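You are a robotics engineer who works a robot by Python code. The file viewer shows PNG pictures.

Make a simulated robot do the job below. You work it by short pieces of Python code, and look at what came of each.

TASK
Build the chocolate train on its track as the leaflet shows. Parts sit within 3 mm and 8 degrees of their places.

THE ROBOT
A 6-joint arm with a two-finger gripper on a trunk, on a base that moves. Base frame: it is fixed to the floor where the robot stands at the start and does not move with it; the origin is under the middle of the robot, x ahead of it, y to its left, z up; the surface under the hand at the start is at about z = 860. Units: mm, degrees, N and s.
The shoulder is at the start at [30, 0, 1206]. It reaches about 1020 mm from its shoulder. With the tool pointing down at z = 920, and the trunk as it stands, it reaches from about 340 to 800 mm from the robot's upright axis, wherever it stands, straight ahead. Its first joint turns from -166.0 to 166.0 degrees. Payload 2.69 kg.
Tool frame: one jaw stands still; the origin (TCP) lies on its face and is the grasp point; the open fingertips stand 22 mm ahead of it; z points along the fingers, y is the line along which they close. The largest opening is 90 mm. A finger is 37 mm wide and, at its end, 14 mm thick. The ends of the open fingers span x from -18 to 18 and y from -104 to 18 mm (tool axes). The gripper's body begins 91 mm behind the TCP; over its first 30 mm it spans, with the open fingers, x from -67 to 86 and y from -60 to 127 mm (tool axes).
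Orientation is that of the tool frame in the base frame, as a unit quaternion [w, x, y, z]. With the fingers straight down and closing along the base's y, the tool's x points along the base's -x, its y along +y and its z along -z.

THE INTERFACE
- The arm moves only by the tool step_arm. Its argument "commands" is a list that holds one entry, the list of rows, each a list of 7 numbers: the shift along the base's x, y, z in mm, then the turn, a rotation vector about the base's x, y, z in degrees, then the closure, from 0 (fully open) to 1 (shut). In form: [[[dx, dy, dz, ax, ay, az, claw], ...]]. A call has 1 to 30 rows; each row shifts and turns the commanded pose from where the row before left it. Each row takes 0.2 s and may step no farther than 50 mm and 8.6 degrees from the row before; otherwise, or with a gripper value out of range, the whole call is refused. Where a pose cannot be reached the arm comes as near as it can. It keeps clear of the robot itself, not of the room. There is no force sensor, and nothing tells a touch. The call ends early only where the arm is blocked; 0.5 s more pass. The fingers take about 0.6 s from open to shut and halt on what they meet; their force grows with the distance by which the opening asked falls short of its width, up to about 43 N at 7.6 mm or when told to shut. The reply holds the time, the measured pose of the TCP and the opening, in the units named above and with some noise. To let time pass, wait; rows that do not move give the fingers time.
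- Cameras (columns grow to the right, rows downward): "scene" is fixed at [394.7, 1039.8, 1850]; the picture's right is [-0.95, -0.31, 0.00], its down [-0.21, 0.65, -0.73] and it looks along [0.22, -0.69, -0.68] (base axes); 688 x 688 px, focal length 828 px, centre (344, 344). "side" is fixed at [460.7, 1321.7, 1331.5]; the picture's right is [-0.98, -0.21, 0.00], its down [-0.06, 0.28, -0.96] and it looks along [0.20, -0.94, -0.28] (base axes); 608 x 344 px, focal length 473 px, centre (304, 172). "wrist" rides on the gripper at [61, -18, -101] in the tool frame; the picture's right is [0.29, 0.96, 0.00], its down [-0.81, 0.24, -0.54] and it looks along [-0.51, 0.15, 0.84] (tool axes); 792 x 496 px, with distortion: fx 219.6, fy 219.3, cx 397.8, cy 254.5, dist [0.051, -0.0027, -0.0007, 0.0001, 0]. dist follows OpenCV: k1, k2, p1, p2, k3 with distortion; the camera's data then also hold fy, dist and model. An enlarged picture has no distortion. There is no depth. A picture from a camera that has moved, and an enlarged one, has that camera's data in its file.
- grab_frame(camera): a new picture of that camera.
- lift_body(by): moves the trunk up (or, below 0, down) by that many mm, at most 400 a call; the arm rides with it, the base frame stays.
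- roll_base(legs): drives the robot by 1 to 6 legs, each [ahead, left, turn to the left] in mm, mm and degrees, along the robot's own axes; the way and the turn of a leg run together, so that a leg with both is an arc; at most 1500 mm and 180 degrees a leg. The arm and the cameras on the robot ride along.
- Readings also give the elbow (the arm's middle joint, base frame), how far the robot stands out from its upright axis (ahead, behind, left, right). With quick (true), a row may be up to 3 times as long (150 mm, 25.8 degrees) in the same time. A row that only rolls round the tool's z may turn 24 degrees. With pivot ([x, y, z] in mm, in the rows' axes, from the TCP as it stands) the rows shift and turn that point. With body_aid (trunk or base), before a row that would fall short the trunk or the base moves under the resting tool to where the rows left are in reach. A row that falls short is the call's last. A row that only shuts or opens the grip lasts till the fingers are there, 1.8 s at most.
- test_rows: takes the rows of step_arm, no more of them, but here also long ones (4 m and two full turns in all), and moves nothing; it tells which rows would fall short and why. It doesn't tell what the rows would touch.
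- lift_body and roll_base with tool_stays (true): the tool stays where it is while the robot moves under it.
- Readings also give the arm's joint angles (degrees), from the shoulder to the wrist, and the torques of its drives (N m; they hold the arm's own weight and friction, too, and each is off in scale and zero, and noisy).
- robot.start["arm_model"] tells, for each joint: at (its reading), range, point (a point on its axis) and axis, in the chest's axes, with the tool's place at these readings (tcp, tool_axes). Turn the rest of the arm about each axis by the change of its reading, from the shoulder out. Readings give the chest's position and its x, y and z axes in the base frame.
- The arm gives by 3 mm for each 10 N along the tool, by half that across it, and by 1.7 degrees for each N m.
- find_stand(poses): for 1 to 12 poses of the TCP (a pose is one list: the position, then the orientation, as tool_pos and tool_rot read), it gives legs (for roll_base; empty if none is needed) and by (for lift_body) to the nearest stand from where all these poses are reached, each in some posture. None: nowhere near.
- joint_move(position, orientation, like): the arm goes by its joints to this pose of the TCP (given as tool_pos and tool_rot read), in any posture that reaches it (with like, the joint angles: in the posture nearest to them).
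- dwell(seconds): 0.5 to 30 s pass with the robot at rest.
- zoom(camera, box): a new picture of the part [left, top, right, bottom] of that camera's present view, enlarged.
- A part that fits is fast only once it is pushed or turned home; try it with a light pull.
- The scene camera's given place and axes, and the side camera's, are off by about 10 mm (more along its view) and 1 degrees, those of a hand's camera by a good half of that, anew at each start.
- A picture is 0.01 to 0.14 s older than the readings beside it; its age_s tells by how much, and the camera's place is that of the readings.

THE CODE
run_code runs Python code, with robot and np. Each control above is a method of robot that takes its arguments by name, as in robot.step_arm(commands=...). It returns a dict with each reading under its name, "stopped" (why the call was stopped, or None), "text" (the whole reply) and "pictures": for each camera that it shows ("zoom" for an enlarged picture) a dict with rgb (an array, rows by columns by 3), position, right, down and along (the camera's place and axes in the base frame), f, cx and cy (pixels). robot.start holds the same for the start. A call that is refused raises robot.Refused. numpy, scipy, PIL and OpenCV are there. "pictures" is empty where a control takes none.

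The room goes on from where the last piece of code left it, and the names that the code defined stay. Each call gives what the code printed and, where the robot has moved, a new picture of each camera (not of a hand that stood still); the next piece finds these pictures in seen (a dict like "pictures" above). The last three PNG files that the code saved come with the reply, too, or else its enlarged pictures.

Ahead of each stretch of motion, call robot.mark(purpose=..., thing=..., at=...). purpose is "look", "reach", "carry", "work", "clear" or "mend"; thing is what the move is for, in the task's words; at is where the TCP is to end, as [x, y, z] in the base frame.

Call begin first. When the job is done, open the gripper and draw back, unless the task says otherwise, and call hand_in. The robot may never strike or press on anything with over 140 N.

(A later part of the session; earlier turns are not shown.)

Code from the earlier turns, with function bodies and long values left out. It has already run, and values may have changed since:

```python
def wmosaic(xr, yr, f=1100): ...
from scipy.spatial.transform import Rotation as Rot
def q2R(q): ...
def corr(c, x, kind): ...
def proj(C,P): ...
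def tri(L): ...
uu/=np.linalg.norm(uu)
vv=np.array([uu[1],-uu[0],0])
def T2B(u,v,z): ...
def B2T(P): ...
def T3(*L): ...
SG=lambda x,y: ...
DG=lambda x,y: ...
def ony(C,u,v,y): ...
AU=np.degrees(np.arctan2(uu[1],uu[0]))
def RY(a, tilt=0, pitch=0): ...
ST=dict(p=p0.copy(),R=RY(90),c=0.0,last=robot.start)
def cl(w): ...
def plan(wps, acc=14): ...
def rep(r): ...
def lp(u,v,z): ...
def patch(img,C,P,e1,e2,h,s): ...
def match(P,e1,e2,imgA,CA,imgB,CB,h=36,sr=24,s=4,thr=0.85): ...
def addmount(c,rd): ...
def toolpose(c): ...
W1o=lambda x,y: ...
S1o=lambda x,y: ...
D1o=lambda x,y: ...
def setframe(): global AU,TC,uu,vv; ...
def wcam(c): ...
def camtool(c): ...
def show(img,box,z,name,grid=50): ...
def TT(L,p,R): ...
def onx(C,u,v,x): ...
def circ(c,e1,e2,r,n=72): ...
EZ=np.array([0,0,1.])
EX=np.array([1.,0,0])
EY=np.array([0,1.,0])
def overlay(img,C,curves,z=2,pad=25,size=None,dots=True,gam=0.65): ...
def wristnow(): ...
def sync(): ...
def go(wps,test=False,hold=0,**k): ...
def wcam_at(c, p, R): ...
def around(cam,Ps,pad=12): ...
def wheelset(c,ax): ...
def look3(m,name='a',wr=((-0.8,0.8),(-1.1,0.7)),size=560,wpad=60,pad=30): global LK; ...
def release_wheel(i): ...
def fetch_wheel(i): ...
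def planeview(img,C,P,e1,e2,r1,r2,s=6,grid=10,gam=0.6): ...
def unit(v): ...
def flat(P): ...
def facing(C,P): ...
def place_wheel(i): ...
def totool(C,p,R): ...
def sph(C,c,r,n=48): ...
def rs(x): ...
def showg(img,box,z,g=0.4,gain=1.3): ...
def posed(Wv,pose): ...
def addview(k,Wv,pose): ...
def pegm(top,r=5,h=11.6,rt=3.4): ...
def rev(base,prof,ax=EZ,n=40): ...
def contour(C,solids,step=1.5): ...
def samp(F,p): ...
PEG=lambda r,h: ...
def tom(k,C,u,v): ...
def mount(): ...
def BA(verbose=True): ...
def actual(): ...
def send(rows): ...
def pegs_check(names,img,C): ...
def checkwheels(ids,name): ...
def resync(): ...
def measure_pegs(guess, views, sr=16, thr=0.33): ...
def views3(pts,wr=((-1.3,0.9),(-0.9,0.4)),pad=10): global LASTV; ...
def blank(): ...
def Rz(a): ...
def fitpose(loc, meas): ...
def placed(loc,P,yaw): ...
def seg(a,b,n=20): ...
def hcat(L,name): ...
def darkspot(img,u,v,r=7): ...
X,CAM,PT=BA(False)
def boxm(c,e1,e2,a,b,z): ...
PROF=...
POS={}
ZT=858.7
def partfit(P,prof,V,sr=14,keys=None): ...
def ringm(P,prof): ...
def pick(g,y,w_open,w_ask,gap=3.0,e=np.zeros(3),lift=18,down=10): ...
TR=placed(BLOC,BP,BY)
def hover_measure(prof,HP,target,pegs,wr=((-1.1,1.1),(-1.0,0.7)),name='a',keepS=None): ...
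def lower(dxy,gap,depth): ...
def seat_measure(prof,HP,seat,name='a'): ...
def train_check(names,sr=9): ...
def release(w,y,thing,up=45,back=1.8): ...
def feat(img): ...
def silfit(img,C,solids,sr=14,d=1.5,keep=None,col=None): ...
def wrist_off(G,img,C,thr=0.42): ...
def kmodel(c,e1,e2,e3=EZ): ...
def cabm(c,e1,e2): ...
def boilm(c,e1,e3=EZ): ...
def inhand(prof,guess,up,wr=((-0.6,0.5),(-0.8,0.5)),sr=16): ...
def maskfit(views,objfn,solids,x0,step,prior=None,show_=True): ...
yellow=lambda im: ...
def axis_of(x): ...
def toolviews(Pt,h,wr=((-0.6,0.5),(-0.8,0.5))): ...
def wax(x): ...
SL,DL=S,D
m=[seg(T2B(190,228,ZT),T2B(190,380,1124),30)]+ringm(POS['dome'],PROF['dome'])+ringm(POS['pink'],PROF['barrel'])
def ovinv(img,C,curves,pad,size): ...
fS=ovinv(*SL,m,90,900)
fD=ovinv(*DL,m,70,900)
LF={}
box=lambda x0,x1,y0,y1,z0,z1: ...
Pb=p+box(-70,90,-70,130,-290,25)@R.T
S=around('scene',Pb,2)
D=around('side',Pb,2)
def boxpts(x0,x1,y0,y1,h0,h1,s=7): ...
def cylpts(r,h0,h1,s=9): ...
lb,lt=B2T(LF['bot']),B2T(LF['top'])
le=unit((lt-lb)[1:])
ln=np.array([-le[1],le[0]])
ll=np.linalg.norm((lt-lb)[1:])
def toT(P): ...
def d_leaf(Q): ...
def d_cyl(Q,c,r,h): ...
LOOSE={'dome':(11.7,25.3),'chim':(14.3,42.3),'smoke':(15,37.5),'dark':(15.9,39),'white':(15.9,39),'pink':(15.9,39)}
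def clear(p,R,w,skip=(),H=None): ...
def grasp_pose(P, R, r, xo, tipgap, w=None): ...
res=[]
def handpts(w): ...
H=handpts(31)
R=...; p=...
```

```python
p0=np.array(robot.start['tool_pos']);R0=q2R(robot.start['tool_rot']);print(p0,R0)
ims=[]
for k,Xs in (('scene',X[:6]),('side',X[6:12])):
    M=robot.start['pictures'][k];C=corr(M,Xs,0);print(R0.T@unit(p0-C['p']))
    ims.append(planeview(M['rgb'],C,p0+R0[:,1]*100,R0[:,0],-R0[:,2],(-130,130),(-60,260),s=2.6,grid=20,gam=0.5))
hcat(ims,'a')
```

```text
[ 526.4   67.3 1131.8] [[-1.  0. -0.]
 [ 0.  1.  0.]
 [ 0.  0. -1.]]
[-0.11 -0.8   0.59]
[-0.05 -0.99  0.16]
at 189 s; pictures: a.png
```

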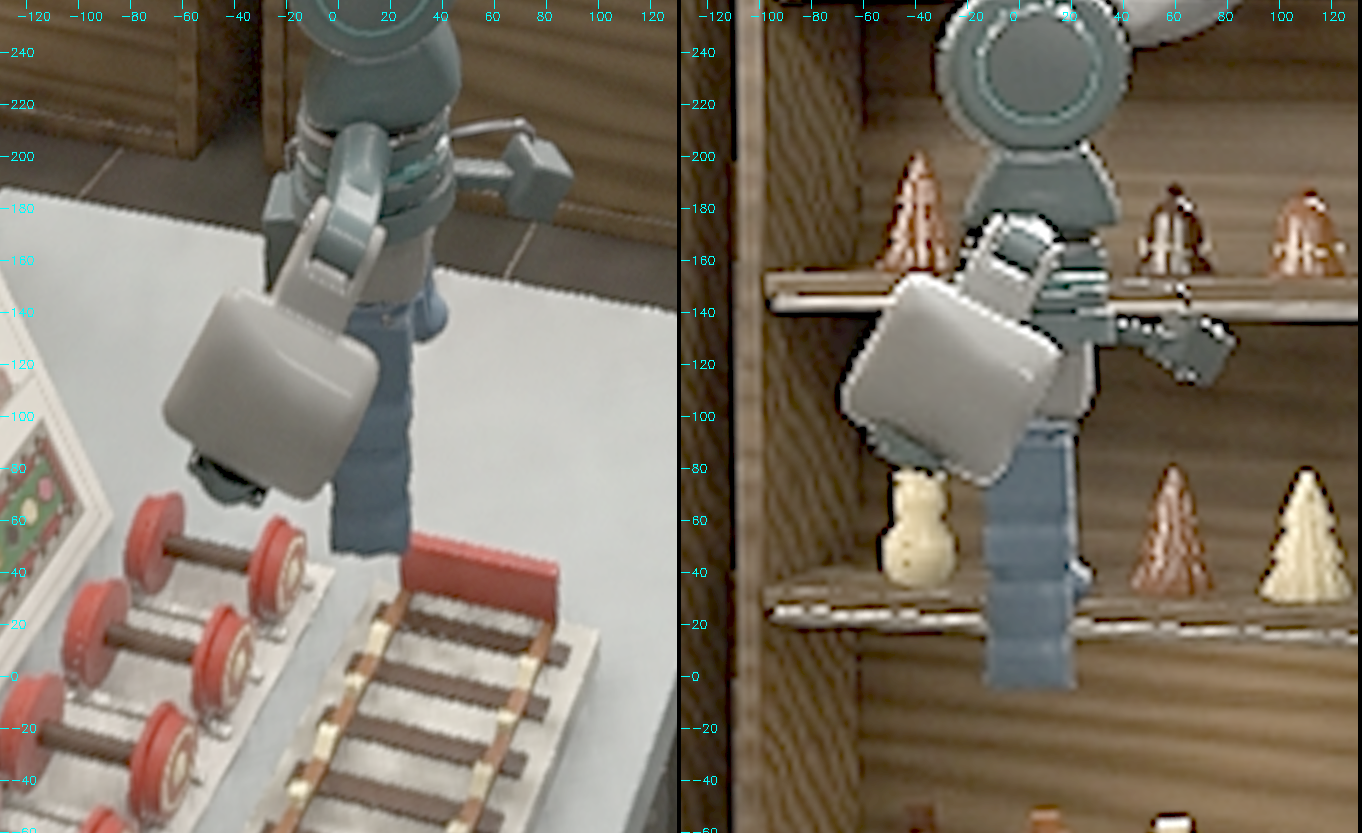

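```python
def prism(poly,axis,lo,hi,s=6):
    P=[];poly=np.array(poly,float)
    for a,b in zip(poly,np.roll(poly,-1,0)): P+=list(np.linspace(a,b,int(np.linalg.norm(b-a)/s)+2))
    P=np.array(P);out=[]
    for t in np.linspace(lo,hi,int((hi-lo)/s)+2):
        out.append(np.c_[P[:,0],np.full(len(P),t),-P[:,1]] if axis=='y' else np.c_[np.full(len(P),t),P[:,0],-P[:,1]])
    return np.vstack(out)
def handpts(w):
    J=np.array([(-15.1,-9),(-17.5,-15),(-23.6,-17.5),(-33,-15),(-40,-7),(-50,18),(-57,43),(-63,73),(-50,85),(-34,78),(-22,30),(-15,0)],float)
    hg=np.array([-45.5,81.]);th=-(w-15.1)/90.;Rm=np.array([[np.cos(th),-np.sin(th)],[np.sin(th),np.cos(th)]]);J=(J-hg)@Rm.T+hg
    return dict(fix=prism([(0,-22.3),(14,-22.3),(19,-10),(23,0),(24,88),(0,88)],'x',-18.5,18.5,5),mov=prism(J,'x',-20.5,20.5,5),
      body=np.vstack([boxpts(-24,24,-60,26,85,137),boxpts(-46,-20,-18,18,90,131),cylpts(39,120,170),cylpts(43,170,205),cylpts(57,205,280)]),
      dummy=np.vstack([prism([(-68,108),(-40,153),(-5,178),(17,165),(17,125),(-12,74),(-40,79),(-58,91)],'y',80,127),boxpts(-15,15,30,110,145,175)]),cam=boxpts(30,88,-36,2,92,135))
def d_leaf(Q):
    s=(Q[:,1:]-lb[1:])@le;n=(Q[:,1:]-lb[1:])@ln
    du=np.maximum(Q[:,0]-(lb[0]+1+(lt[0]-lb[0])*np.clip(s/ll,0,1)),0);ds=np.maximum(np.maximum(-s,s-ll),0)
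    d=np.sqrt(du**2+ds**2+np.maximum(np.maximum(n,-n-5),0)**2)
    b=np.sqrt(np.maximum(Q[:,0]-189.5,0)**2+np.maximum(np.maximum(226-Q[:,1],Q[:,1]-420),0)**2+np.maximum(Q[:,2]-ZT-3,0)**2)
    return np.minimum(d,b)
print(handpts(30)['mov'][:,1].max())
def pathclear(p,R,w,skip,dirn,L=(0,10,20,35,50,70,100,140),H=None):
    H=H or handpts(w);best={}
    for s in L:
        for k,v in clear(p+dirn*s,R,w,skip,H).items():
            if k not in best or v[0]<best[k][0]: best[k]=(*v,s)
    return best
H=handpts(30);res=[]
for a in (-12,-8,-4,0,4):
  for pit in (-10,-13,-16,-19):
    for xo in (0,3,6):
        R=RY(a,-3,pit);p=grasp_pose(POS['dome'],R,11.7,xo,0.7)+unit(flat(R[:,1]))*3
        c=pathclear(p,R,30,('dome',),-R[:,2],(0,15,30,60),H);sc=min(min(c['fix'][0],c['mov'][0])/4,min(c[k][0] for k in('body','dummy','cam'))/10)
        res.append((round(sc,2),a,pit,xo,{k:v for k,v in c.items() if v[0]<20}))
for x in sorted(res,key=lambda x:-x[0])[:14]: print(x)
```

```text
-28.765853549936708
(0.9, 4, -13, 0, {'fix': (16.0, 'leaf', 0), 'mov': (3.6, 'leaf', 0), 'body': (10.0, 'leaf', 0)})
(0.71, 0, -13, 3, {'fix': (12.1, 'leaf', 0), 'mov': (3.2, 'leaf', 0), 'body': (7.1, 'leaf', 0)})
(0.68, 4, -19, 3, {'fix': (14.8, 'leaf', 0), 'mov': (2.7, 'leaf', 0), 'body': (18.7, 'leaf', 0)})
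(0.62, -4, -16, 6, {'fix': (9.7, 'leaf', 0), 'mov': (2.5, 'white', 0), 'body': (10.4, 'leaf', 0)})
(0.62, 4, -16, 0, {'fix': (16.4, 'leaf', 0), 'mov': (2.5, 'white', 0), 'body': (15.7, 'leaf', 0)})
(0.6, 0, -16, 3, {'fix': (12.8, 'leaf', 0), 'mov': (2.4, 'white', 0), 'body': (13.0, 'leaf', 0)})
(0.57, 0, -19, 6, {'fix': (11.8, 'leaf', 0), 'mov': (2.3, 'leaf', 0), 'body': (16.2, 'leaf', 0)})
(0.53, 4, -16, 3, {'fix': (14.0, 'leaf', 0), 'mov': (2.1, 'leaf', 0), 'body': (12.9, 'leaf', 0)})
(0.48, -4, -13, 6, {'fix': (8.6, 'leaf', 0), 'mov': (2.7, 'leaf', 0), 'body': (4.8, 'leaf', 0)})
(0.45, 4, -10, 0, {'fix': (15.8, 'leaf', 0), 'mov': (2.4, 'leaf', 0), 'body': (4.5, 'leaf', 0)})
(0.43, -8, -13, 6, {'fix': (7.6, 'leaf', 0), 'mov': (2.0, 'white', 0), 'body': (4.3, 'leaf', 0)})
(0.42, 0, -10, 0, {'fix': (14.5, 'leaf', 0), 'mov': (2.5, 'white', 0), 'body': (4.2, 'leaf', 0)})
(0.4, -4, -13, 3, {'fix': (10.9, 'leaf', 0), 'mov': (1.6, 'white', 0), 'body': (7.6, 'leaf', 0)})
(0.38, 0, -16, 6, {'fix': (10.6, 'leaf', 0), 'mov': (1.5, 'leaf', 0), 'body': (10.2, 'leaf', 0)})
at 189 s; pictures: none, as the robot has not moved
```

```python
_hp=handpts
def handpts(w):
    H=_hp(w);H['cam']=np.vstack([boxpts(48,87,-37,-2,93,130),boxpts(30,50,-24,0,106,128)]);return H
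H=handpts(30);H={k:(v if k in('fix','mov') else v[::2]) for k,v in H.items()};res=[]
import time;t0=time.time()
for a in list(range(-10,20,5))+list(range(125,280,5)):
  for pit in (0,6,10,14,18):
   for til in (-3,-8):
    for xo in (-4,0,4):
        pp=pit*(-1 if a<100 else 1)
        R=RY(a,til,pp);p=grasp_pose(POS['dome'],R,11.7,xo,0.7)+unit(flat(R[:,1]))*3
        c=pathclear(p,R,30,('dome',),-R[:,2],(0,),H);sc=min(min(c['fix'][0],c['mov'][0])/5,min(c[k][0] for k in('body','dummy','cam'))/10)
        if sc>0.7:
            c=pathclear(p,R,30,('dome',),unit(-R[:,2]+uu*0.1),(0,12,25,40,60,80,100,125,150),H);sc=min(min(c['fix'][0],c['mov'][0])/5,min(c[k][0] for k in('body','dummy','cam'))/10)
            res.append((round(sc,2),a,pp,til,xo,{k:v for k,v in c.items() if v[0]<20}))
print(time.time()-t0)
for pm in (0,6,10,14,18):
    for x in sorted([x for x in res if abs(x[2])==pm],key=lambda x:-x[0])[:4]: print(x)
```

```text
5.881355047225952
(0.86, 220, 10, -8, 4, {'fix': (4.3, 'leaf', 0), 'body': (16.5, 'leaf', 0), 'cam': (12.6, 'leaf', 25)})
(0.82, 225, 10, -8, 4, {'fix': (4.1, 'leaf', 0), 'body': (15.1, 'leaf', 0), 'cam': (17.3, 'leaf', 25)})
(0.79, 215, 10, -8, 4, {'fix': (4.7, 'leaf', 0), 'body': (17.9, 'leaf', 0), 'cam': (7.9, 'leaf', 25)})
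(0.74, 220, 10, -8, 0, {'fix': (3.7, 'leaf', 0), 'body': (13.1, 'leaf', 0), 'cam': (11.8, 'leaf', 25)})
(1.14, 220, 14, -8, 4, {'fix': (5.7, 'leaf', 0), 'cam': (13.1, 'leaf', 0)})
(1.04, 225, 14, -8, 4, {'fix': (5.2, 'leaf', 0), 'cam': (17.2, 'leaf', 0)})
(0.98, 220, 14, -8, 0, {'fix': (4.9, 'leaf', 0), 'body': (19.4, 'leaf', 0), 'cam': (13.2, 'leaf', 12)})
(0.94, 230, 14, -8, 4, {'fix': (4.7, 'leaf', 0), 'body': (19.5, 'leaf', 0)})
(1.36, 220, 18, -8, 4, {'fix': (6.8, 'leaf', 0), 'cam': (14.9, 'leaf', 0)})
(1.2, 225, 18, -8, 4, {'fix': (6.0, 'leaf', 0), 'cam': (18.5, 'leaf', 0)})
(1.14, 220, 18, -8, 0, {'fix': (5.7, 'leaf', 0), 'cam': (14.4, 'leaf', 0)})
(1.13, 215, 18, -8, 4, {'fix': (7.4, 'leaf', 0), 'cam': (11.3, 'leaf', 0)})
at 189 s; pictures: none, as the robot has not moved
```

```python
def d_leaf(Q):
    s=(Q[:,1:]-lb[1:])@le;n=(Q[:,1:]-lb[1:])@ln
    du=np.maximum(Q[:,0]-(lb[0]+1+(lt[0]-lb[0])*np.clip(s/ll,0,1)),0);ds=np.maximum(np.maximum(-s,s-ll),0)
    d=np.sqrt(du**2+ds**2+np.maximum(np.maximum(n,-n-5),0)**2)
    b=np.sqrt(np.maximum(Q[:,0]-185.5-(Q[:,1]-227)/192*4.4,0)**2+np.maximum(np.maximum(226-Q[:,1],Q[:,1]-420),0)**2+np.maximum(Q[:,2]-ZT-3,0)**2)
    return np.minimum(d,b)
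H=handpts(33)
for a,til,pit,xo in [(222,-6,12,4),(222,-6,12,0),(222,-6,12,-3),(222,-7,10,0),(220,-7,12,0),(224,-7,12,0),(222,-8,10,-2),(222,-8,12,-2)]:
    R=RY(a,til,pit);g=grasp_pose(POS['dome'],R,11.7,xo,0.7);y=unit(flat(R[:,1]))
    c=pathclear(g+y*3,R,33,('dome',),unit(-R[:,2]+uu*0.1),(0,12,25,40,60,80,100,125,150),H)
    print(a,til,pit,xo,'nose h',round(float((g+R@[xo,-23.4,10])[2]-ZT),1),'tip h',round(float((g+R@[xo,0,22.3])[2]-ZT),1),'xy',np.round(np.degrees(np.arccos(unit(flat(R[:,0]))@y)),1),{k:v for k,v in c.items() if v[0]<25})
def checkpath(wps,skip=(),acc=14,H=None,show=True):
    rows=plan(wps,acc=acc);p=ST['p'].copy();R=ST['R'].copy();best={}
    for i,r in enumerate(rows):
        for f in (0.5,0.5):
            p=p+np.array(r[:3])*f;R=Rot.from_rotvec(np.radians(r[3:6])*f).as_matrix()@R
            for k,v in clear(p,R,90*(1-r[6]),skip,H).items():
                if k not in best or v[0]<best[k][0]: best[k]=(*v,i)
    print(len(rows),'rows',best)
    t=robot.test_rows(commands=[rows[:30]]);print(t['text'][:300])
```

```text
222 -6 12 4 nose h 14.6 tip h 5.0 xy 91.3 {'fix': (4.1, 'leaf', 0), 'body': (17.6, 'leaf', 0), 'cam': (8.8, 'leaf', 0)}
222 -6 12 0 nose h 13.7 tip h 4.2 xy 91.3 {'fix': (3.0, 'leaf', 0), 'body': (14.1, 'leaf', 0), 'cam': (7.9, 'leaf', 12)}
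222 -6 12 -3 nose h 13.1 tip h 3.6 xy 91.3 {'fix': (2.2, 'leaf', 0), 'body': (11.6, 'leaf', 0), 'cam': (7.5, 'leaf', 12)}
222 -7 10 0 nose h 12.8 tip h 3.6 xy 91.2 {'fix': (3.6, 'leaf', 0), 'body': (10.7, 'leaf', 0), 'cam': (10.6, 'leaf', 25)}
220 -7 12 0 nose h 13.3 tip h 4.2 xy 91.5 {'fix': (4.3, 'leaf', 0), 'body': (14.9, 'leaf', 0), 'cam': (8.9, 'leaf', 12)}
224 -7 12 0 nose h 13.3 tip h 4.2 xy 91.5 {'fix': (4.0, 'leaf', 0), 'body': (13.2, 'leaf', 0), 'cam': (12.6, 'leaf', 12)}
222 -8 10 -2 nose h 12.0 tip h 3.3 xy 91.4 {'fix': (4.2, 'leaf', 0), 'body': (9.0, 'leaf', 0), 'cam': (13.1, 'leaf', 25)}
222 -8 12 -2 nose h 12.4 tip h 3.8 xy 91.7 {'fix': (4.8, 'leaf', 0), 'body': (12.4, 'leaf', 0), 'cam': (13.4, 'leaf', 12)}
at 189 s; pictures: none, as the robot has not moved
```

```python
Rg=RY(223,-8,12);yg=unit(flat(Rg[:,1]));g=grasp_pose(POS['dome'],Rg,11.7,2,0.7);dirn=unit(-Rg[:,2]+uu*0.1)
yb=unit(flat(ST['R'][:,1]));P0=ST['p']
rel=[dict(p=P0+EZ*2+yb*1.8,v=3,r=1),dict(p=P0+yb*1.8+EZ*30,v=16,r=0),dict(p=P0+yb*1.8+EZ*45,r=13)]
hov=g+yg*3.4+dirn*38
way=[dict(p=T2B(235,170,1060),R=RY(205,-9,8),c=cl(30),r=70),dict(p=g+yg*3.4+dirn*110,R=Rg,c=cl(33),r=45),dict(p=hov,v=30)]
print(B2T(g),B2T(hov),B2T(way[1]['p']))
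c0=ST['c'];ST['c']=cl(26);checkpath(rel+way,H=handpts(33));ST['c']=c0
```

```text
[212.77 280.34 884.5 ] [221.9  274.65 920.34] [244.68 267.25 988.24]
16 rows {'fix': (9.1, 'leaf', 15), 'mov': (22.8, 'dome', 15), 'body': (39.7, 'leaf', 15), 'dummy': (78.8, 'leaf', 15), 'cam': (17.0, 'leaf', 15)}
every row is in reach
at 189 s; pictures: scene, wrist, side
```

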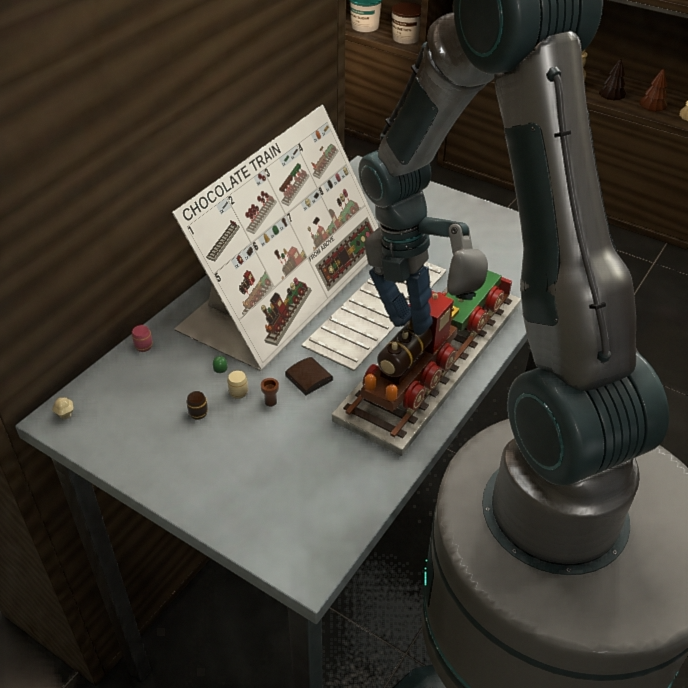

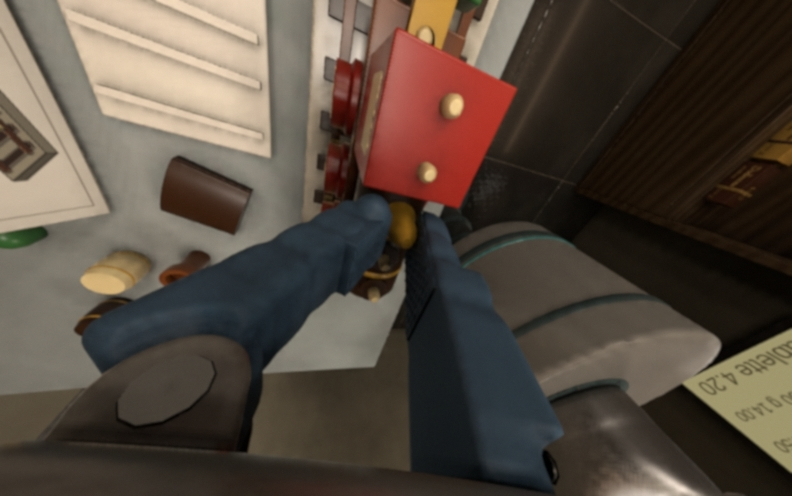

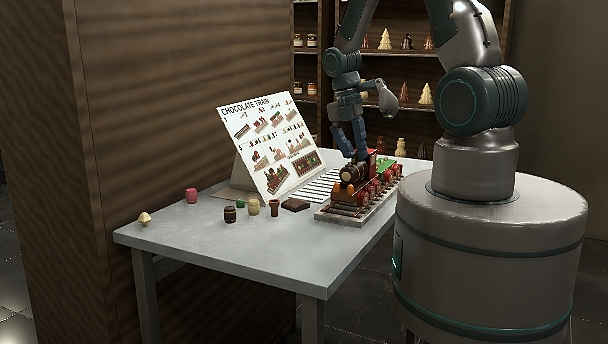

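```python
rel=release(26,yb,'bell')
robot.mark(purpose='reach',thing='green dome',at=g.tolist())
go(rel+way)
V=views3([POS['dome'],POS['dome']+EZ*70],wr=((-1.0,0.5),(-0.8,0.6)),pad=14)
pf=partfit(POS['dome'],PROF['dome'],V,sr=20)
p,R=actual();fj=[p+np.array([[x,0,22.3] for x in np.linspace(-18.5,18.5,10)])@R.T]
lf=[seg(LF['bot'],LF['basecorner'],40)[8:26]]
hcat([overlay(*V[k],ringm(POS['dome'],PROF['dome'])+fj+lf,size=560,pad=50) for k in 'WSD'],'a')
print('arm err',(p-ST['p'])@np.c_[uu,vv,EZ])
```

```text
t 189.5 tcp [ 573.4  103.5 1023.6] uvz [  85.81   -5.55 1023.6 ] err [-1.76  0.8   2.15] rot err [-0.28  0.15 -0.15] grip 25.8 tq [2.07, -20.45, 0.34, -7.23, -0.14, 0.34, -0.23]
t 193.3 tcp [880.2 161.2 920.9] uvz [222.72 275.01 920.9 ] err [0.56 0.69 0.56] rot err [ 0.32  0.11 -0.  ] grip 32.8 tq [2.03, -29.43, 0.43, -7.65, -0.18, 0.1, -0.19]
 W[-10.4, -0.4]0.35 d=[1.75 0.59] S[-0.0, 1.0]0.58 d=[ 0.31 -0.26] D[-0.2, 1.0]0.65 d=[ 1.13 -0.67]
arm err [ 0.76 -0.23  0.85]
at 193 s; pictures: scene, wrist, side, a.png
```

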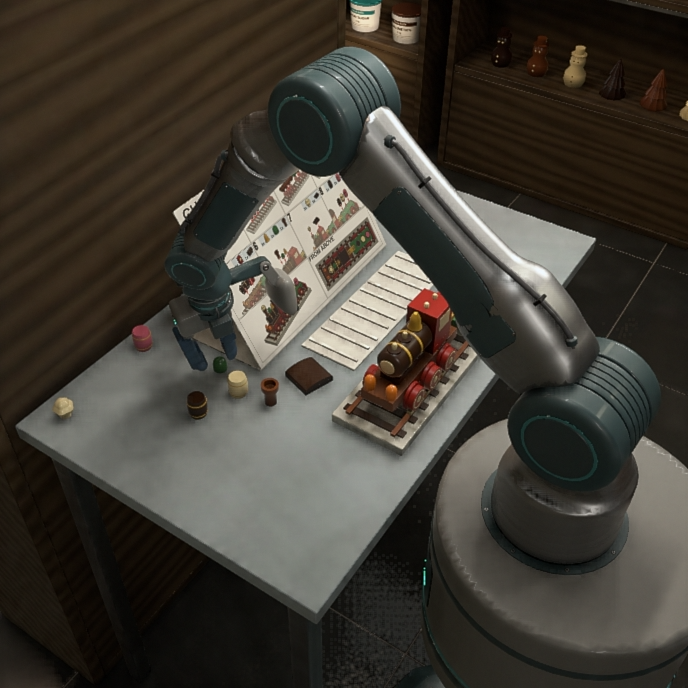

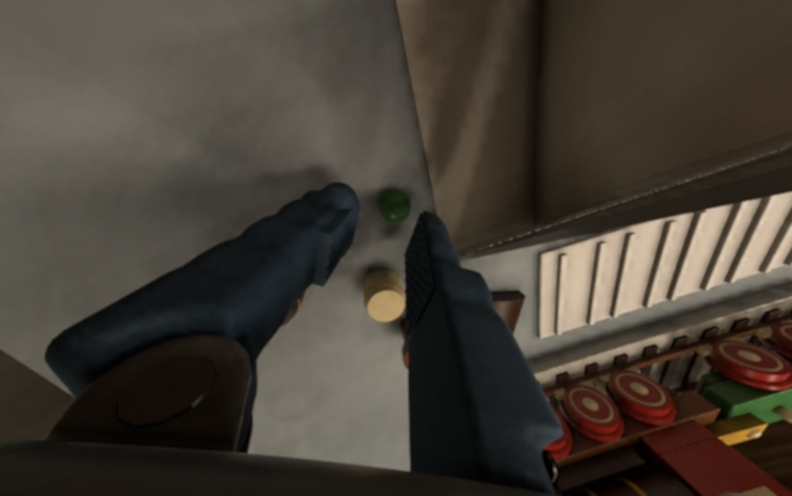

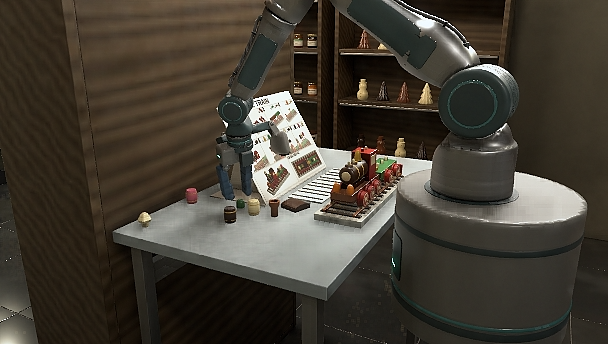

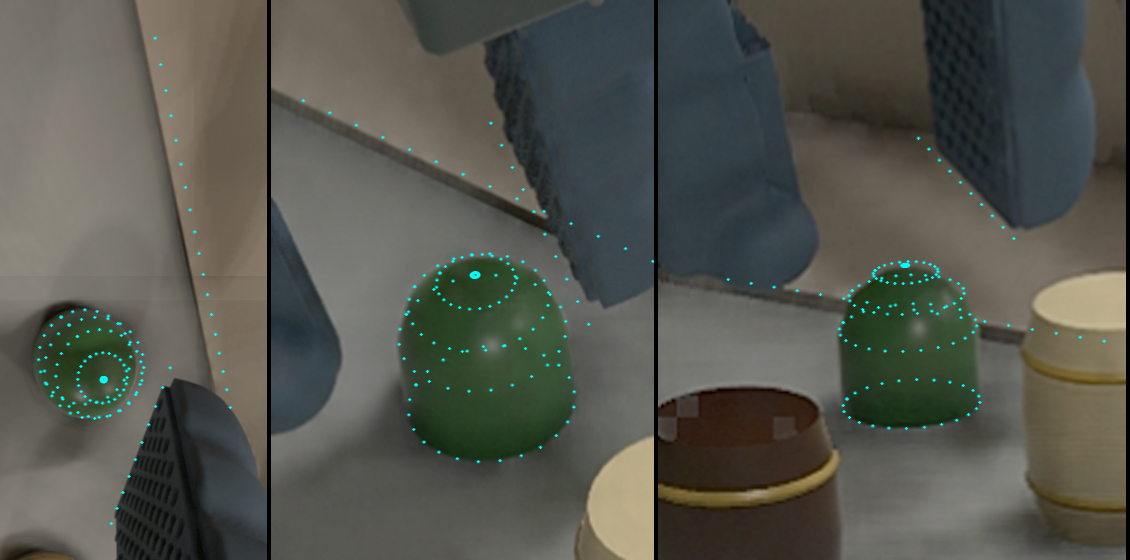

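```python
e=yg*1.3+EZ*0.5
for s in (0,7,14): print(clear(g+yg*3.4+EZ*s,Rg,33,('dome',)))
w,pg=pick(g,yg,33,19.5,gap=3.0,e=e,down=14)
print(w)
HPg=pg[1].T@(POS['dome']-pg[0]);print('expected in hand',HPg)
robot.mark(purpose='carry',thing='green dome',at=(TR['O2']+EZ*16).tolist())
go([dict(p=ST['p']+EZ*6+dirn*2,v=5,r=3),dict(p=ST['p']+EZ*6+dirn*16,v=8)],acc=7)
p,R=actual();up=R.T@EZ
P,sc,im=inhand(PROF['dome'],HPg,up);print(P,sc,ST['last']['grip_width'])
Pw=p+R@P;S=around('scene',[Pw,Pw+EZ*25],12);D=around('side',[Pw,Pw+EZ*25],9)
hcat([im,overlay(*S,ringm(Pw,PROF['dome']),size=460,pad=50),overlay(*D,ringm(Pw,PROF['dome']),size=460,pad=35)],'a')
```

```text
{'fix': (5.3, 'leaf'), 'mov': (32.7, 'white'), 'body': (15.5, 'leaf'), 'dummy': (57.7, 'leaf'), 'cam': (14.9, 'leaf')}
{'fix': (4.1, 'leaf'), 'mov': (33.2, 'white'), 'body': (18.5, 'leaf'), 'dummy': (61.1, 'leaf'), 'cam': (12.6, 'leaf')}
{'fix': (2.9, 'leaf'), 'mov': (33.7, 'white'), 'body': (21.5, 'leaf'), 'dummy': (64.6, 'leaf'), 'cam': (10.9, 'leaf')}
t 195.0 tcp [882.9 149.9 883.5] uvz [212.54 280.61 883.5 ] err [-0.39 -0.84 -0.5 ] rot err [ 0.28 -0.01 -0.1 ] grip 32.8 tq [1.22, -29.58, 0.58, -6.92, -0.06, 0.18, -0.23]
t 196.0 tcp [883.1 149.4 886.4] uvz [212.11 280.93 886.4 ] err [-0.19 -1.34  2.4 ] rot err [-0.08  0.03 -0.  ] grip 22.1 tq [1.52, -30.41, 0.72, -7.29, -0.17, 0.06, -0.16]
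22.1
expected in hand [ -1.67 -13.27  25.85]
t 197.3 tcp [882.7 156.2 906.5] uvz [218.56 278.74 906.5 ] err [-0.35  0.14  1.41] rot err [-0.08  0.03 -0.  ] grip 22.1 tq [1.54, -29.46, 0.77, -7.92, -0.03, 0.18, -0.22]
[ -1.18 -13.5   25.92] 0.3032267 22.1
at 197 s; pictures: scene, wrist, side, a.png
```

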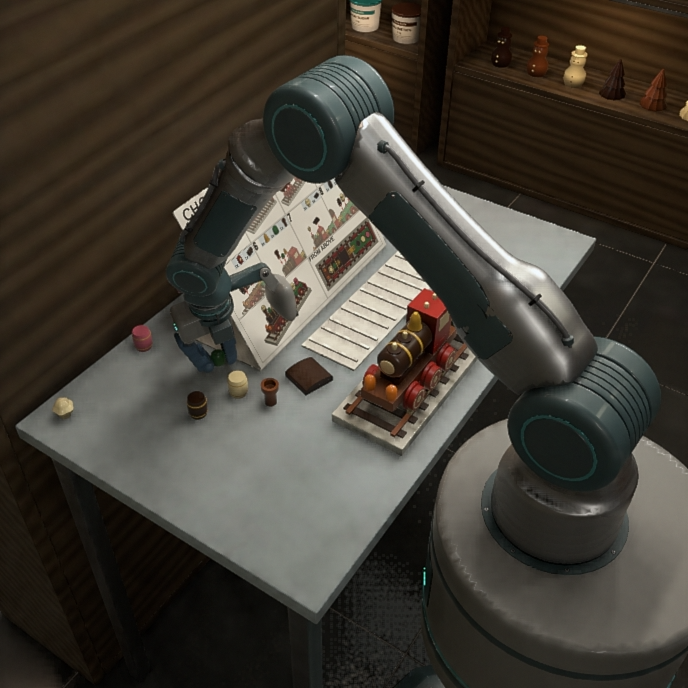

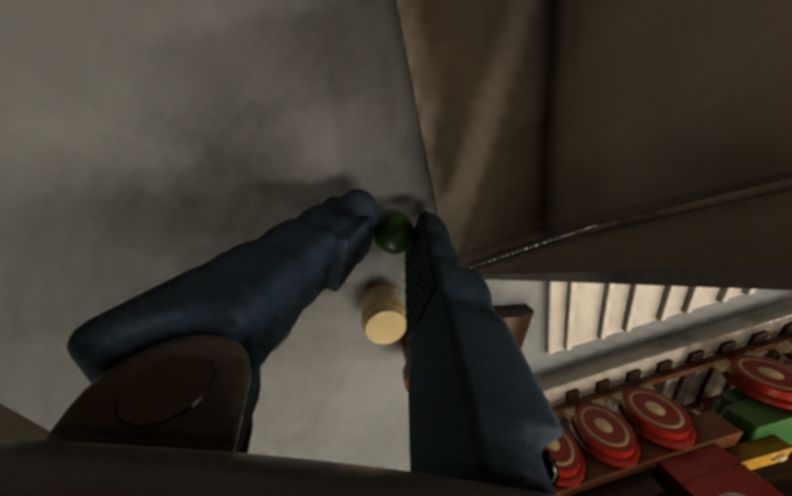

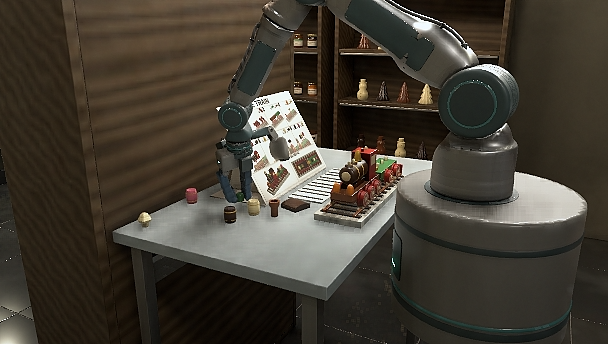

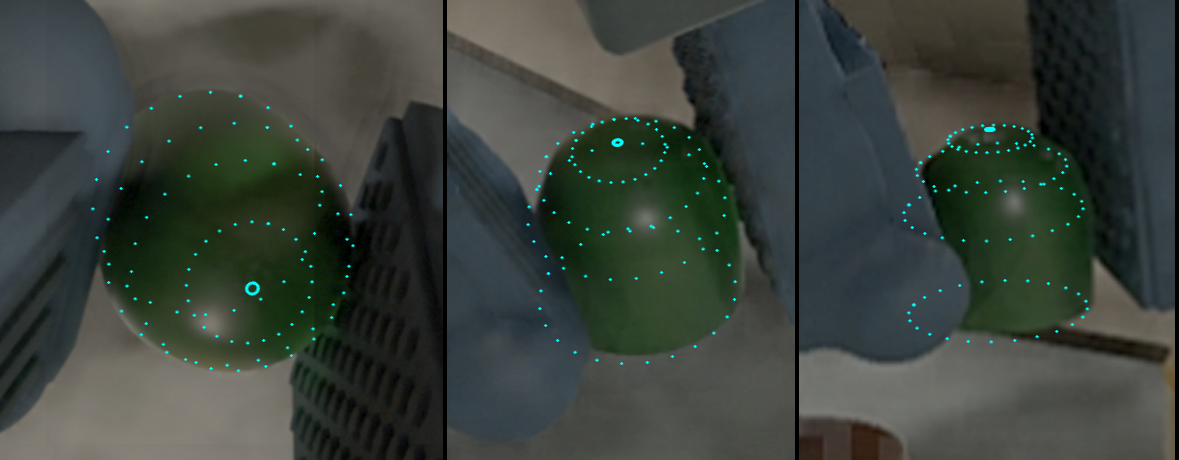

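```python
HP=np.array([-1.3,-13.4,25.8]);Rt=Rz(AU+90-223)@Rg if Rz(90)[1,0]>0.9 else None
print(np.round(Rt-RY(AU+90,-8,12),4))
tgt=TR['O2']+EZ*10-Rt@HP
way=[dict(p=ST['p']+dirn*85,v=26,r=40),dict(p=T2B(205,140,1066),R=RY(196,-8,12),v=34,r=60),dict(p=tgt+EZ*26,R=Rt,v=30,r=16),dict(p=tgt,v=9)]
checkpath(way,('dome',),acc=8,H=handpts(22))
go(way,acc=8)
p,R=actual();P,sc,im=inhand(PROF['dome'],HP,R.T@EZ);print(P,sc)
Pw,Pa,Pf=hover_measure(PROF['dome'],HP,TR['O2'],['O1','C1','C2'])
```

```text
[[ 0. -0.  0.]
 [-0. -0. -0.]
 [ 0.  0.  0.]]
19 rows {'fix': (10.1, 'leaf', 0), 'mov': (29.5, 'white', 0), 'body': (30.5, 'leaf', 0), 'dummy': (69.3, 'leaf', 0), 'cam': (18.3, 'leaf', 0)}
every row is in reach
t 201.5 tcp [ 578.4  131.5 1042. ] uvz [ 114.13   -8.14 1042.  ] err [ 0.3  -0.35 -0.32] rot err [ 0.17  0.12 -0.24] grip 22.1 tq [2.04, -18.16, 0.75, -7.08, -0.03, 0.28, -0.21]
[ -0.87 -13.65  25.85] 0.43215644
O1 [0.09 0.78] 0.72; C1 [0.56 0.99] 0.53; C2 [0.48 0.88] 0.56; S [ 3.2 -5.8] 0.29; D [ 1.6 -3.6] 0.51; 
part-target: reading [-0.19 -0.08 10.44] wrist [-0.57 -0.96 10.44] fixed [-1.06 -0.41 11.9 ]
at 202 s; pictures: scene, wrist, side, a.png
```

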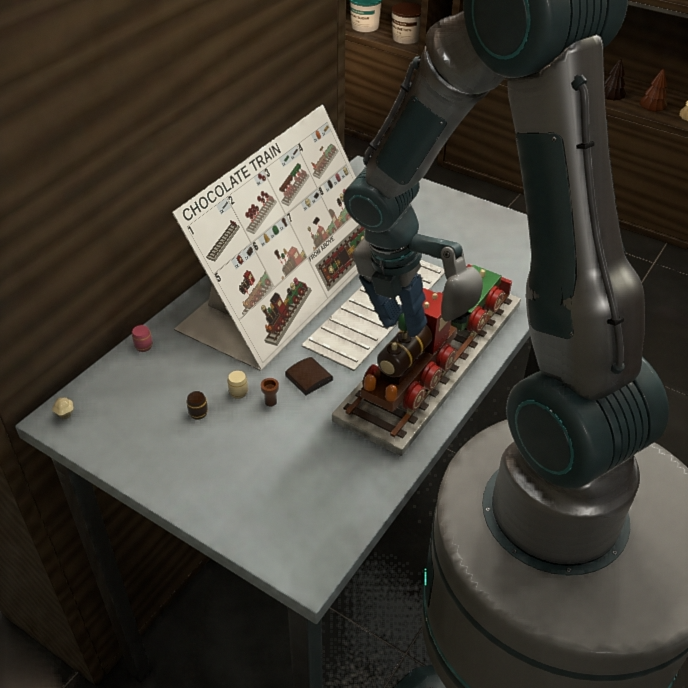

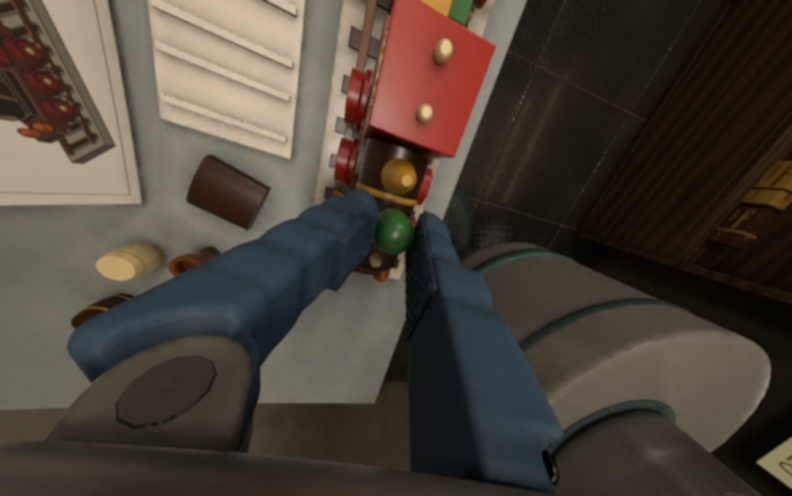

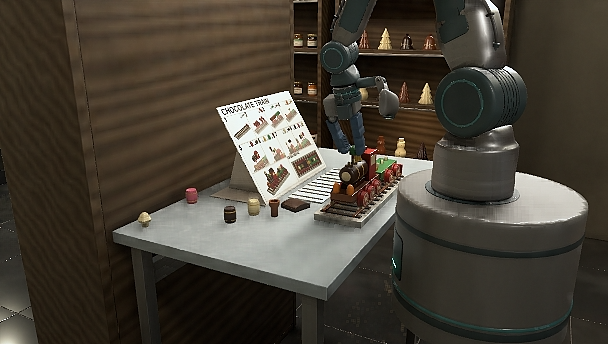

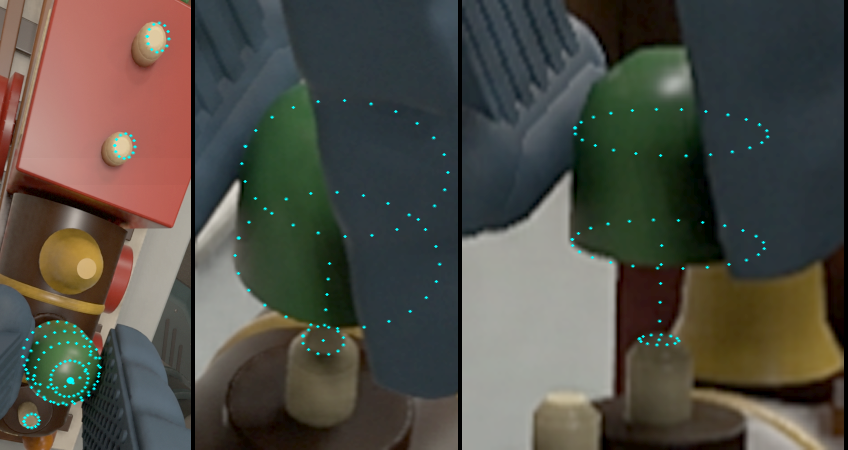

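```python
seat=TR['O2']-EZ*9.6
lower(uu*0.6+vv*0.35,11.8,9.6)
Pf=seat_measure(PROF['dome'],HP,seat)
V=views3([seat-EZ*5,seat+EZ*25,TR['O3'],TR['O1']],wr=((-0.6,0.5),(-0.8,0.7)),pad=8)
m=[circ(seat,EX,EY,11.7,16),circ(TR['O3']-EZ*9.6,EX,EY,11.3,16),circ(TR['O1']-EZ*9.6,EX,EY,10.5,16),circ(TR['O1'],EX,EY,2.4,8)]
hcat([overlay(*V['S'],m,size=560,pad=45,gam=0.5),overlay(*V['D'],m,size=480,pad=50,gam=0.5)],'b')
```

```text
t 202.8 tcp [ 577.4  132.6 1023. ] uvz [ 114.93   -9.4  1023.  ] err [-1.2   0.26  2.08] rot err [ 0.24  0.03 -0.24] grip 22.1 tq [1.27, -19.21, 0.59, -6.01, -0.17, 0.37, -0.21]
[ 3.2 -5.2] 0.24; [ 1.6 -2. ] 0.35; part-seat: reading [ 0.54 -0.68 -0.04] fixed [-1.1  -0.69  0.48]
at 203 s; pictures: scene, wrist, side, a.png, b.png
```

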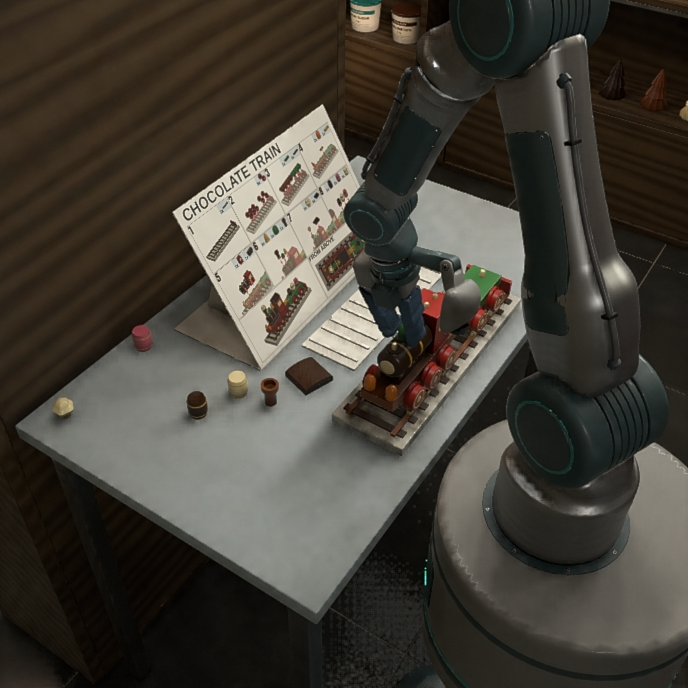

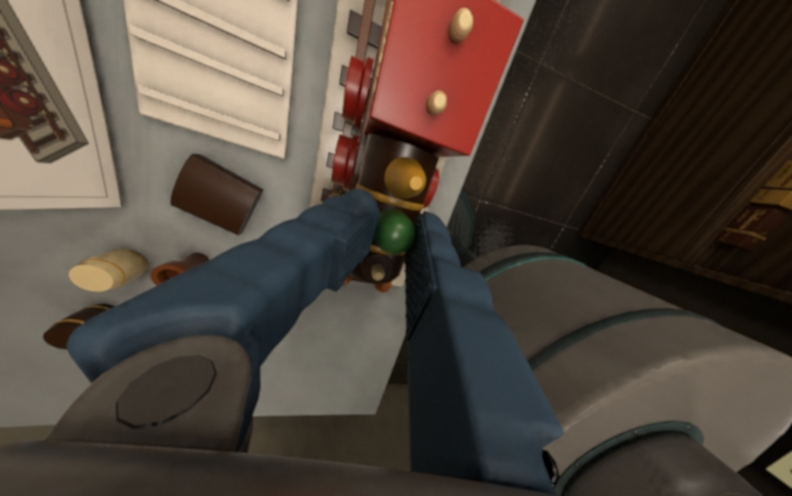

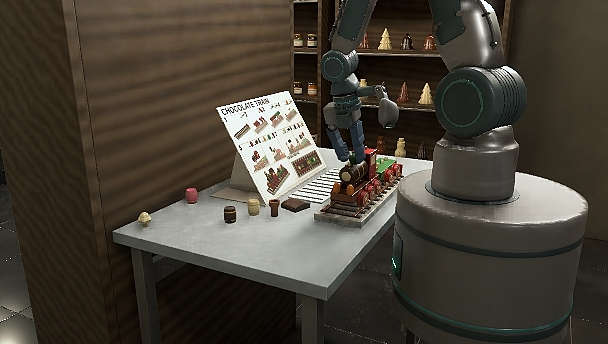

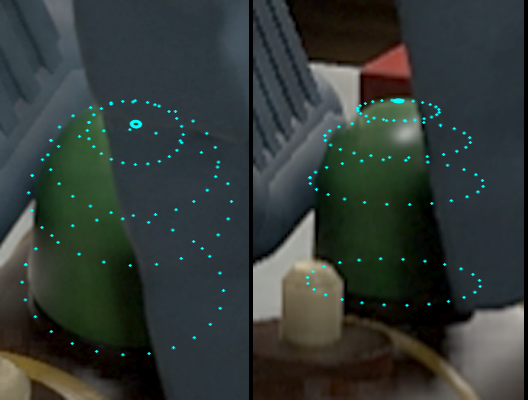

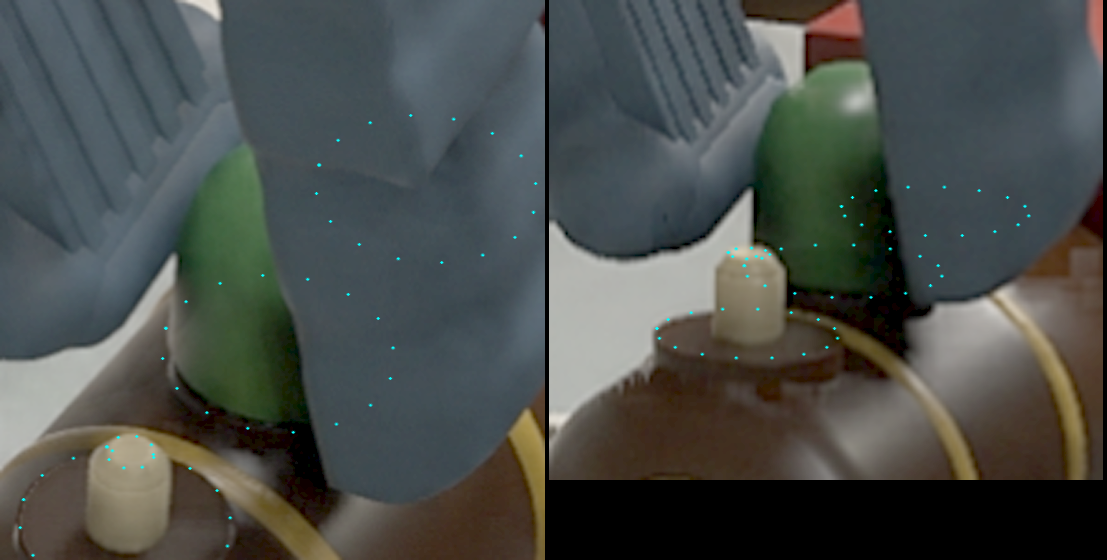

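```python
LOOSE.pop('dome')
Rg=RY(120);yg=unit(flat(Rg[:,1]));g=POS['chim']+yg*14.3+EZ*47
print(clear(g+yg*3,Rg,37,('chim',)))
yb=unit(flat(ST['R'][:,1]))
way=[dict(p=g+yg*3.4+EZ*150-vv*60-uu*25,R=RY(135,-2,3),c=cl(35),r=70),dict(p=g+yg*3.4+EZ*70,R=Rg,c=cl(37),r=30),dict(p=g+yg*3.4+EZ*28,v=26)]
rel=release(31,yb,'green dome')
robot.mark(purpose='reach',thing='chimney',at=g.tolist())
checkpath(rel+way,H=handpts(37))
go(rel+way)
V=views3([POS['chim'],POS['chim']+EZ*70],wr=((-0.8,0.5),(-0.8,0.6)),pad=12)
pf=partfit(POS['chim'],PROF['chim'],V,sr=20)
p,R=actual();fj=[p+np.array([[x,0,22.3] for x in np.linspace(-18.5,18.5,10)])@R.T]
hcat([overlay(*V[k],ringm(POS['chim'],PROF['chim'])+fj,size=560,pad=50) for k in 'WSD'],'a')
print('arm err',(p-ST['p'])@np.c_[uu,vv,EZ])
```

```text
{'fix': (41.1, 'white'), 'mov': (12.4, 'white'), 'body': (78.9, 'leaf'), 'dummy': (137.6, 'dark'), 'cam': (129.8, 'white')}
t 203.6 tcp [ 577.1  132.4 1022.9] uvz [ 114.66   -9.63 1022.9 ] err [-1.5   0.06  1.98] rot err [ 0.25  0.05 -0.08] grip 31.5 tq [1.6, -18.91, 0.45, -6.1, -0.09, 0.36, -0.2]
13 rows {'fix': (10.9, 'chim', 12), 'mov': (16.8, 'chim', 12), 'body': (91.9, 'leaf', 12), 'dummy': (135.9, 'chim', 12), 'cam': (130.1, 'chim', 12)}
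every row is in reach
t 206.6 tcp [773.6 214.  933.6] uvz [245.39 158.23 933.6 ] err [-0.38 -0.77 -0.1 ] rot err [-0.09  0.33 -0.09] grip 36.0 tq [1.52, -25.63, 0.4, -5.87, 0.15, 0.06, -0.11]
 W[-5.0, -6.8]0.57 d=[-1.54  0.17] S[0.4, 0.2]0.23 d=[-0.   -0.13] D[0.2, 0.4]0.71 d=[ 0.38 -0.33]
arm err [-1.79 -0.29  0.01]
at 207 s; pictures: scene, wrist, side, a.png
```

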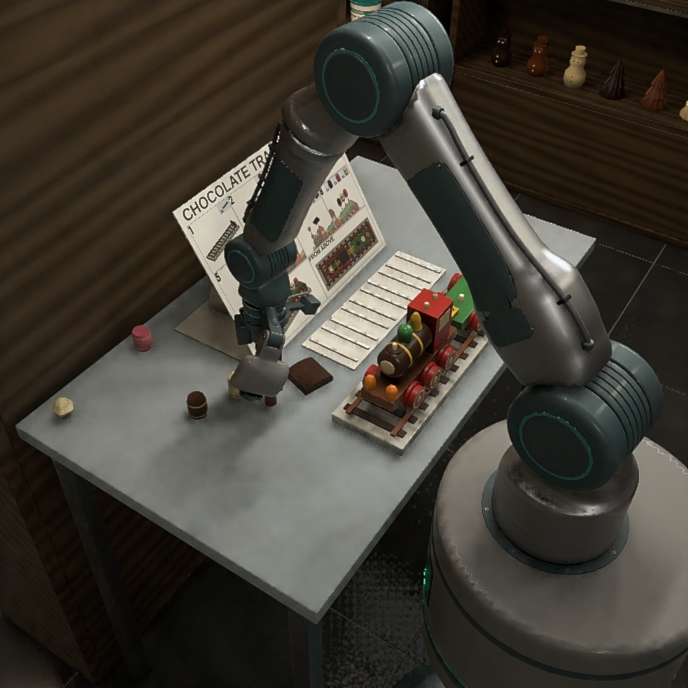

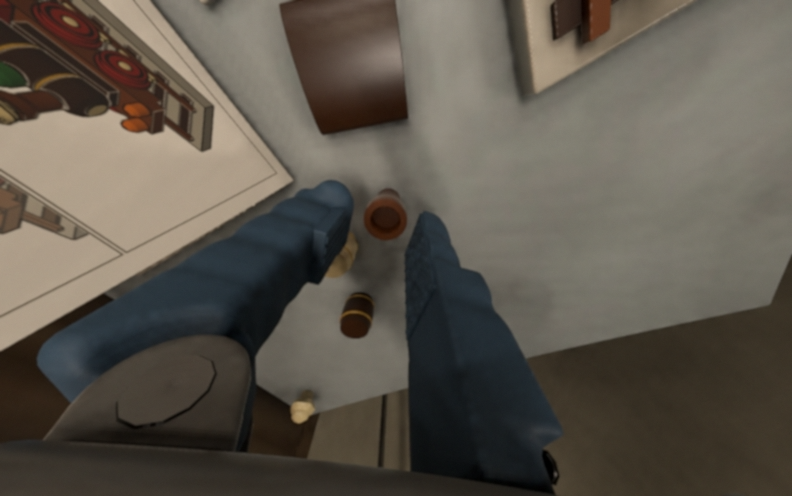

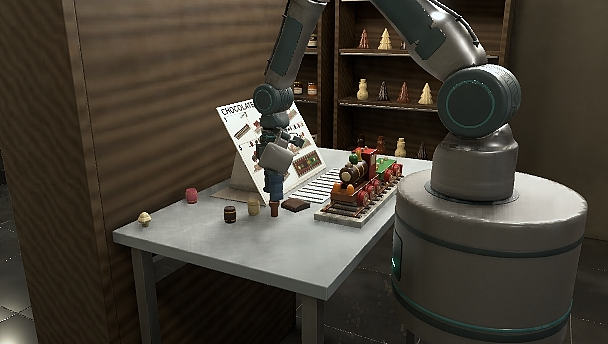

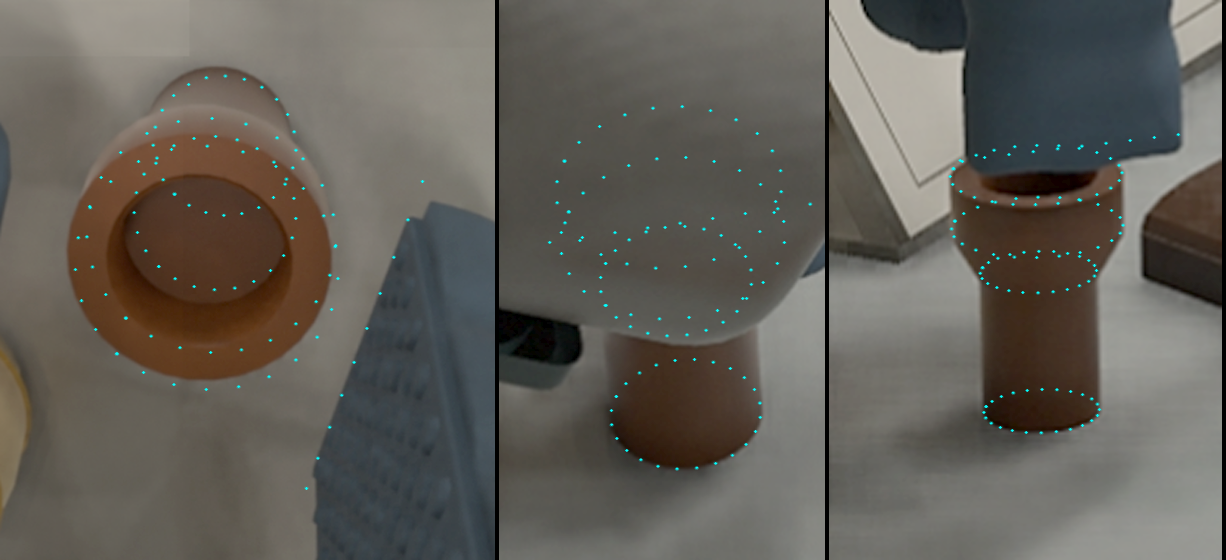

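```python
p,R=actual();Wv=wmosaic((-0.9,0.3),(-1.3,-0.3),700);ROOFV=[(Wv['rgb'],wcam_at(Wv,p,R),p-ST['p'])]
e=(uu*(-0.25)+vv*(-0.4))
w,pg=pick(g,yg,37,24.8,gap=3.0,e=e,down=12)
HPg=pg[1].T@(POS['chim']-pg[0]);print(w,'expected in hand',HPg)
robot.mark(purpose='carry',thing='chimney',at=(TR['O1']+EZ*37).tolist())
go([dict(p=ST['p']+EZ*6,v=5,r=3),dict(p=ST['p']+EZ*22,v=8)],acc=7)
p,R=actual();up=R.T@EZ
P,sc,im=inhand(PROF['chim'],HPg,up);print(P,sc,ST['last']['grip_width'])
Pw=p+R@P;S=around('scene',[Pw,Pw+EZ*42],12);D=around('side',[Pw,Pw+EZ*42],9)
hcat([im,overlay(*S,ringm(Pw,PROF['chim']),size=460,pad=50),overlay(*D,ringm(Pw,PROF['chim']),size=460,pad=35)],'a')
Wv=wmosaic((-0.9,0.3),(-1.3,-0.3),700);ROOFV.append((Wv['rgb'],wcam_at(Wv,p,R),p-ST['p']))
```

```text
t 208.0 tcp [773.8 214.  907.5] uvz [245.45 158.42 907.5 ] err [-2.08  1.6   1.8 ] rot err [ 0.05  0.25 -0.09] grip 36.0 tq [1.93, -26.41, 0.61, -5.84, 0.15, 0.14, -0.18]
t 208.8 tcp [774.1 213.9 907.1] uvz [245.43 158.74 907.1 ] err [-1.78  1.5   1.4 ] rot err [ 0.17 -0.19  0.02] grip 27.6 tq [2.67, -24.99, 0.56, -5.93, 0.09, 0.19, -0.24]
27.6 expected in hand [  0.35 -16.45  48.72]
t 210.1 tcp [773.7 214.2 928.5] uvz [245.61 158.27 928.5 ] err [-2.18  1.8   0.8 ] rot err [ 0.28 -0.16  0.02] grip 27.6 tq [1.35, -25.04, 0.49, -6.75, 0.07, 0.19, -0.16]
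[  0.01 -14.81  48.72] 0.51224977 27.6
at 210 s; pictures: scene, wrist, side, a.png
```

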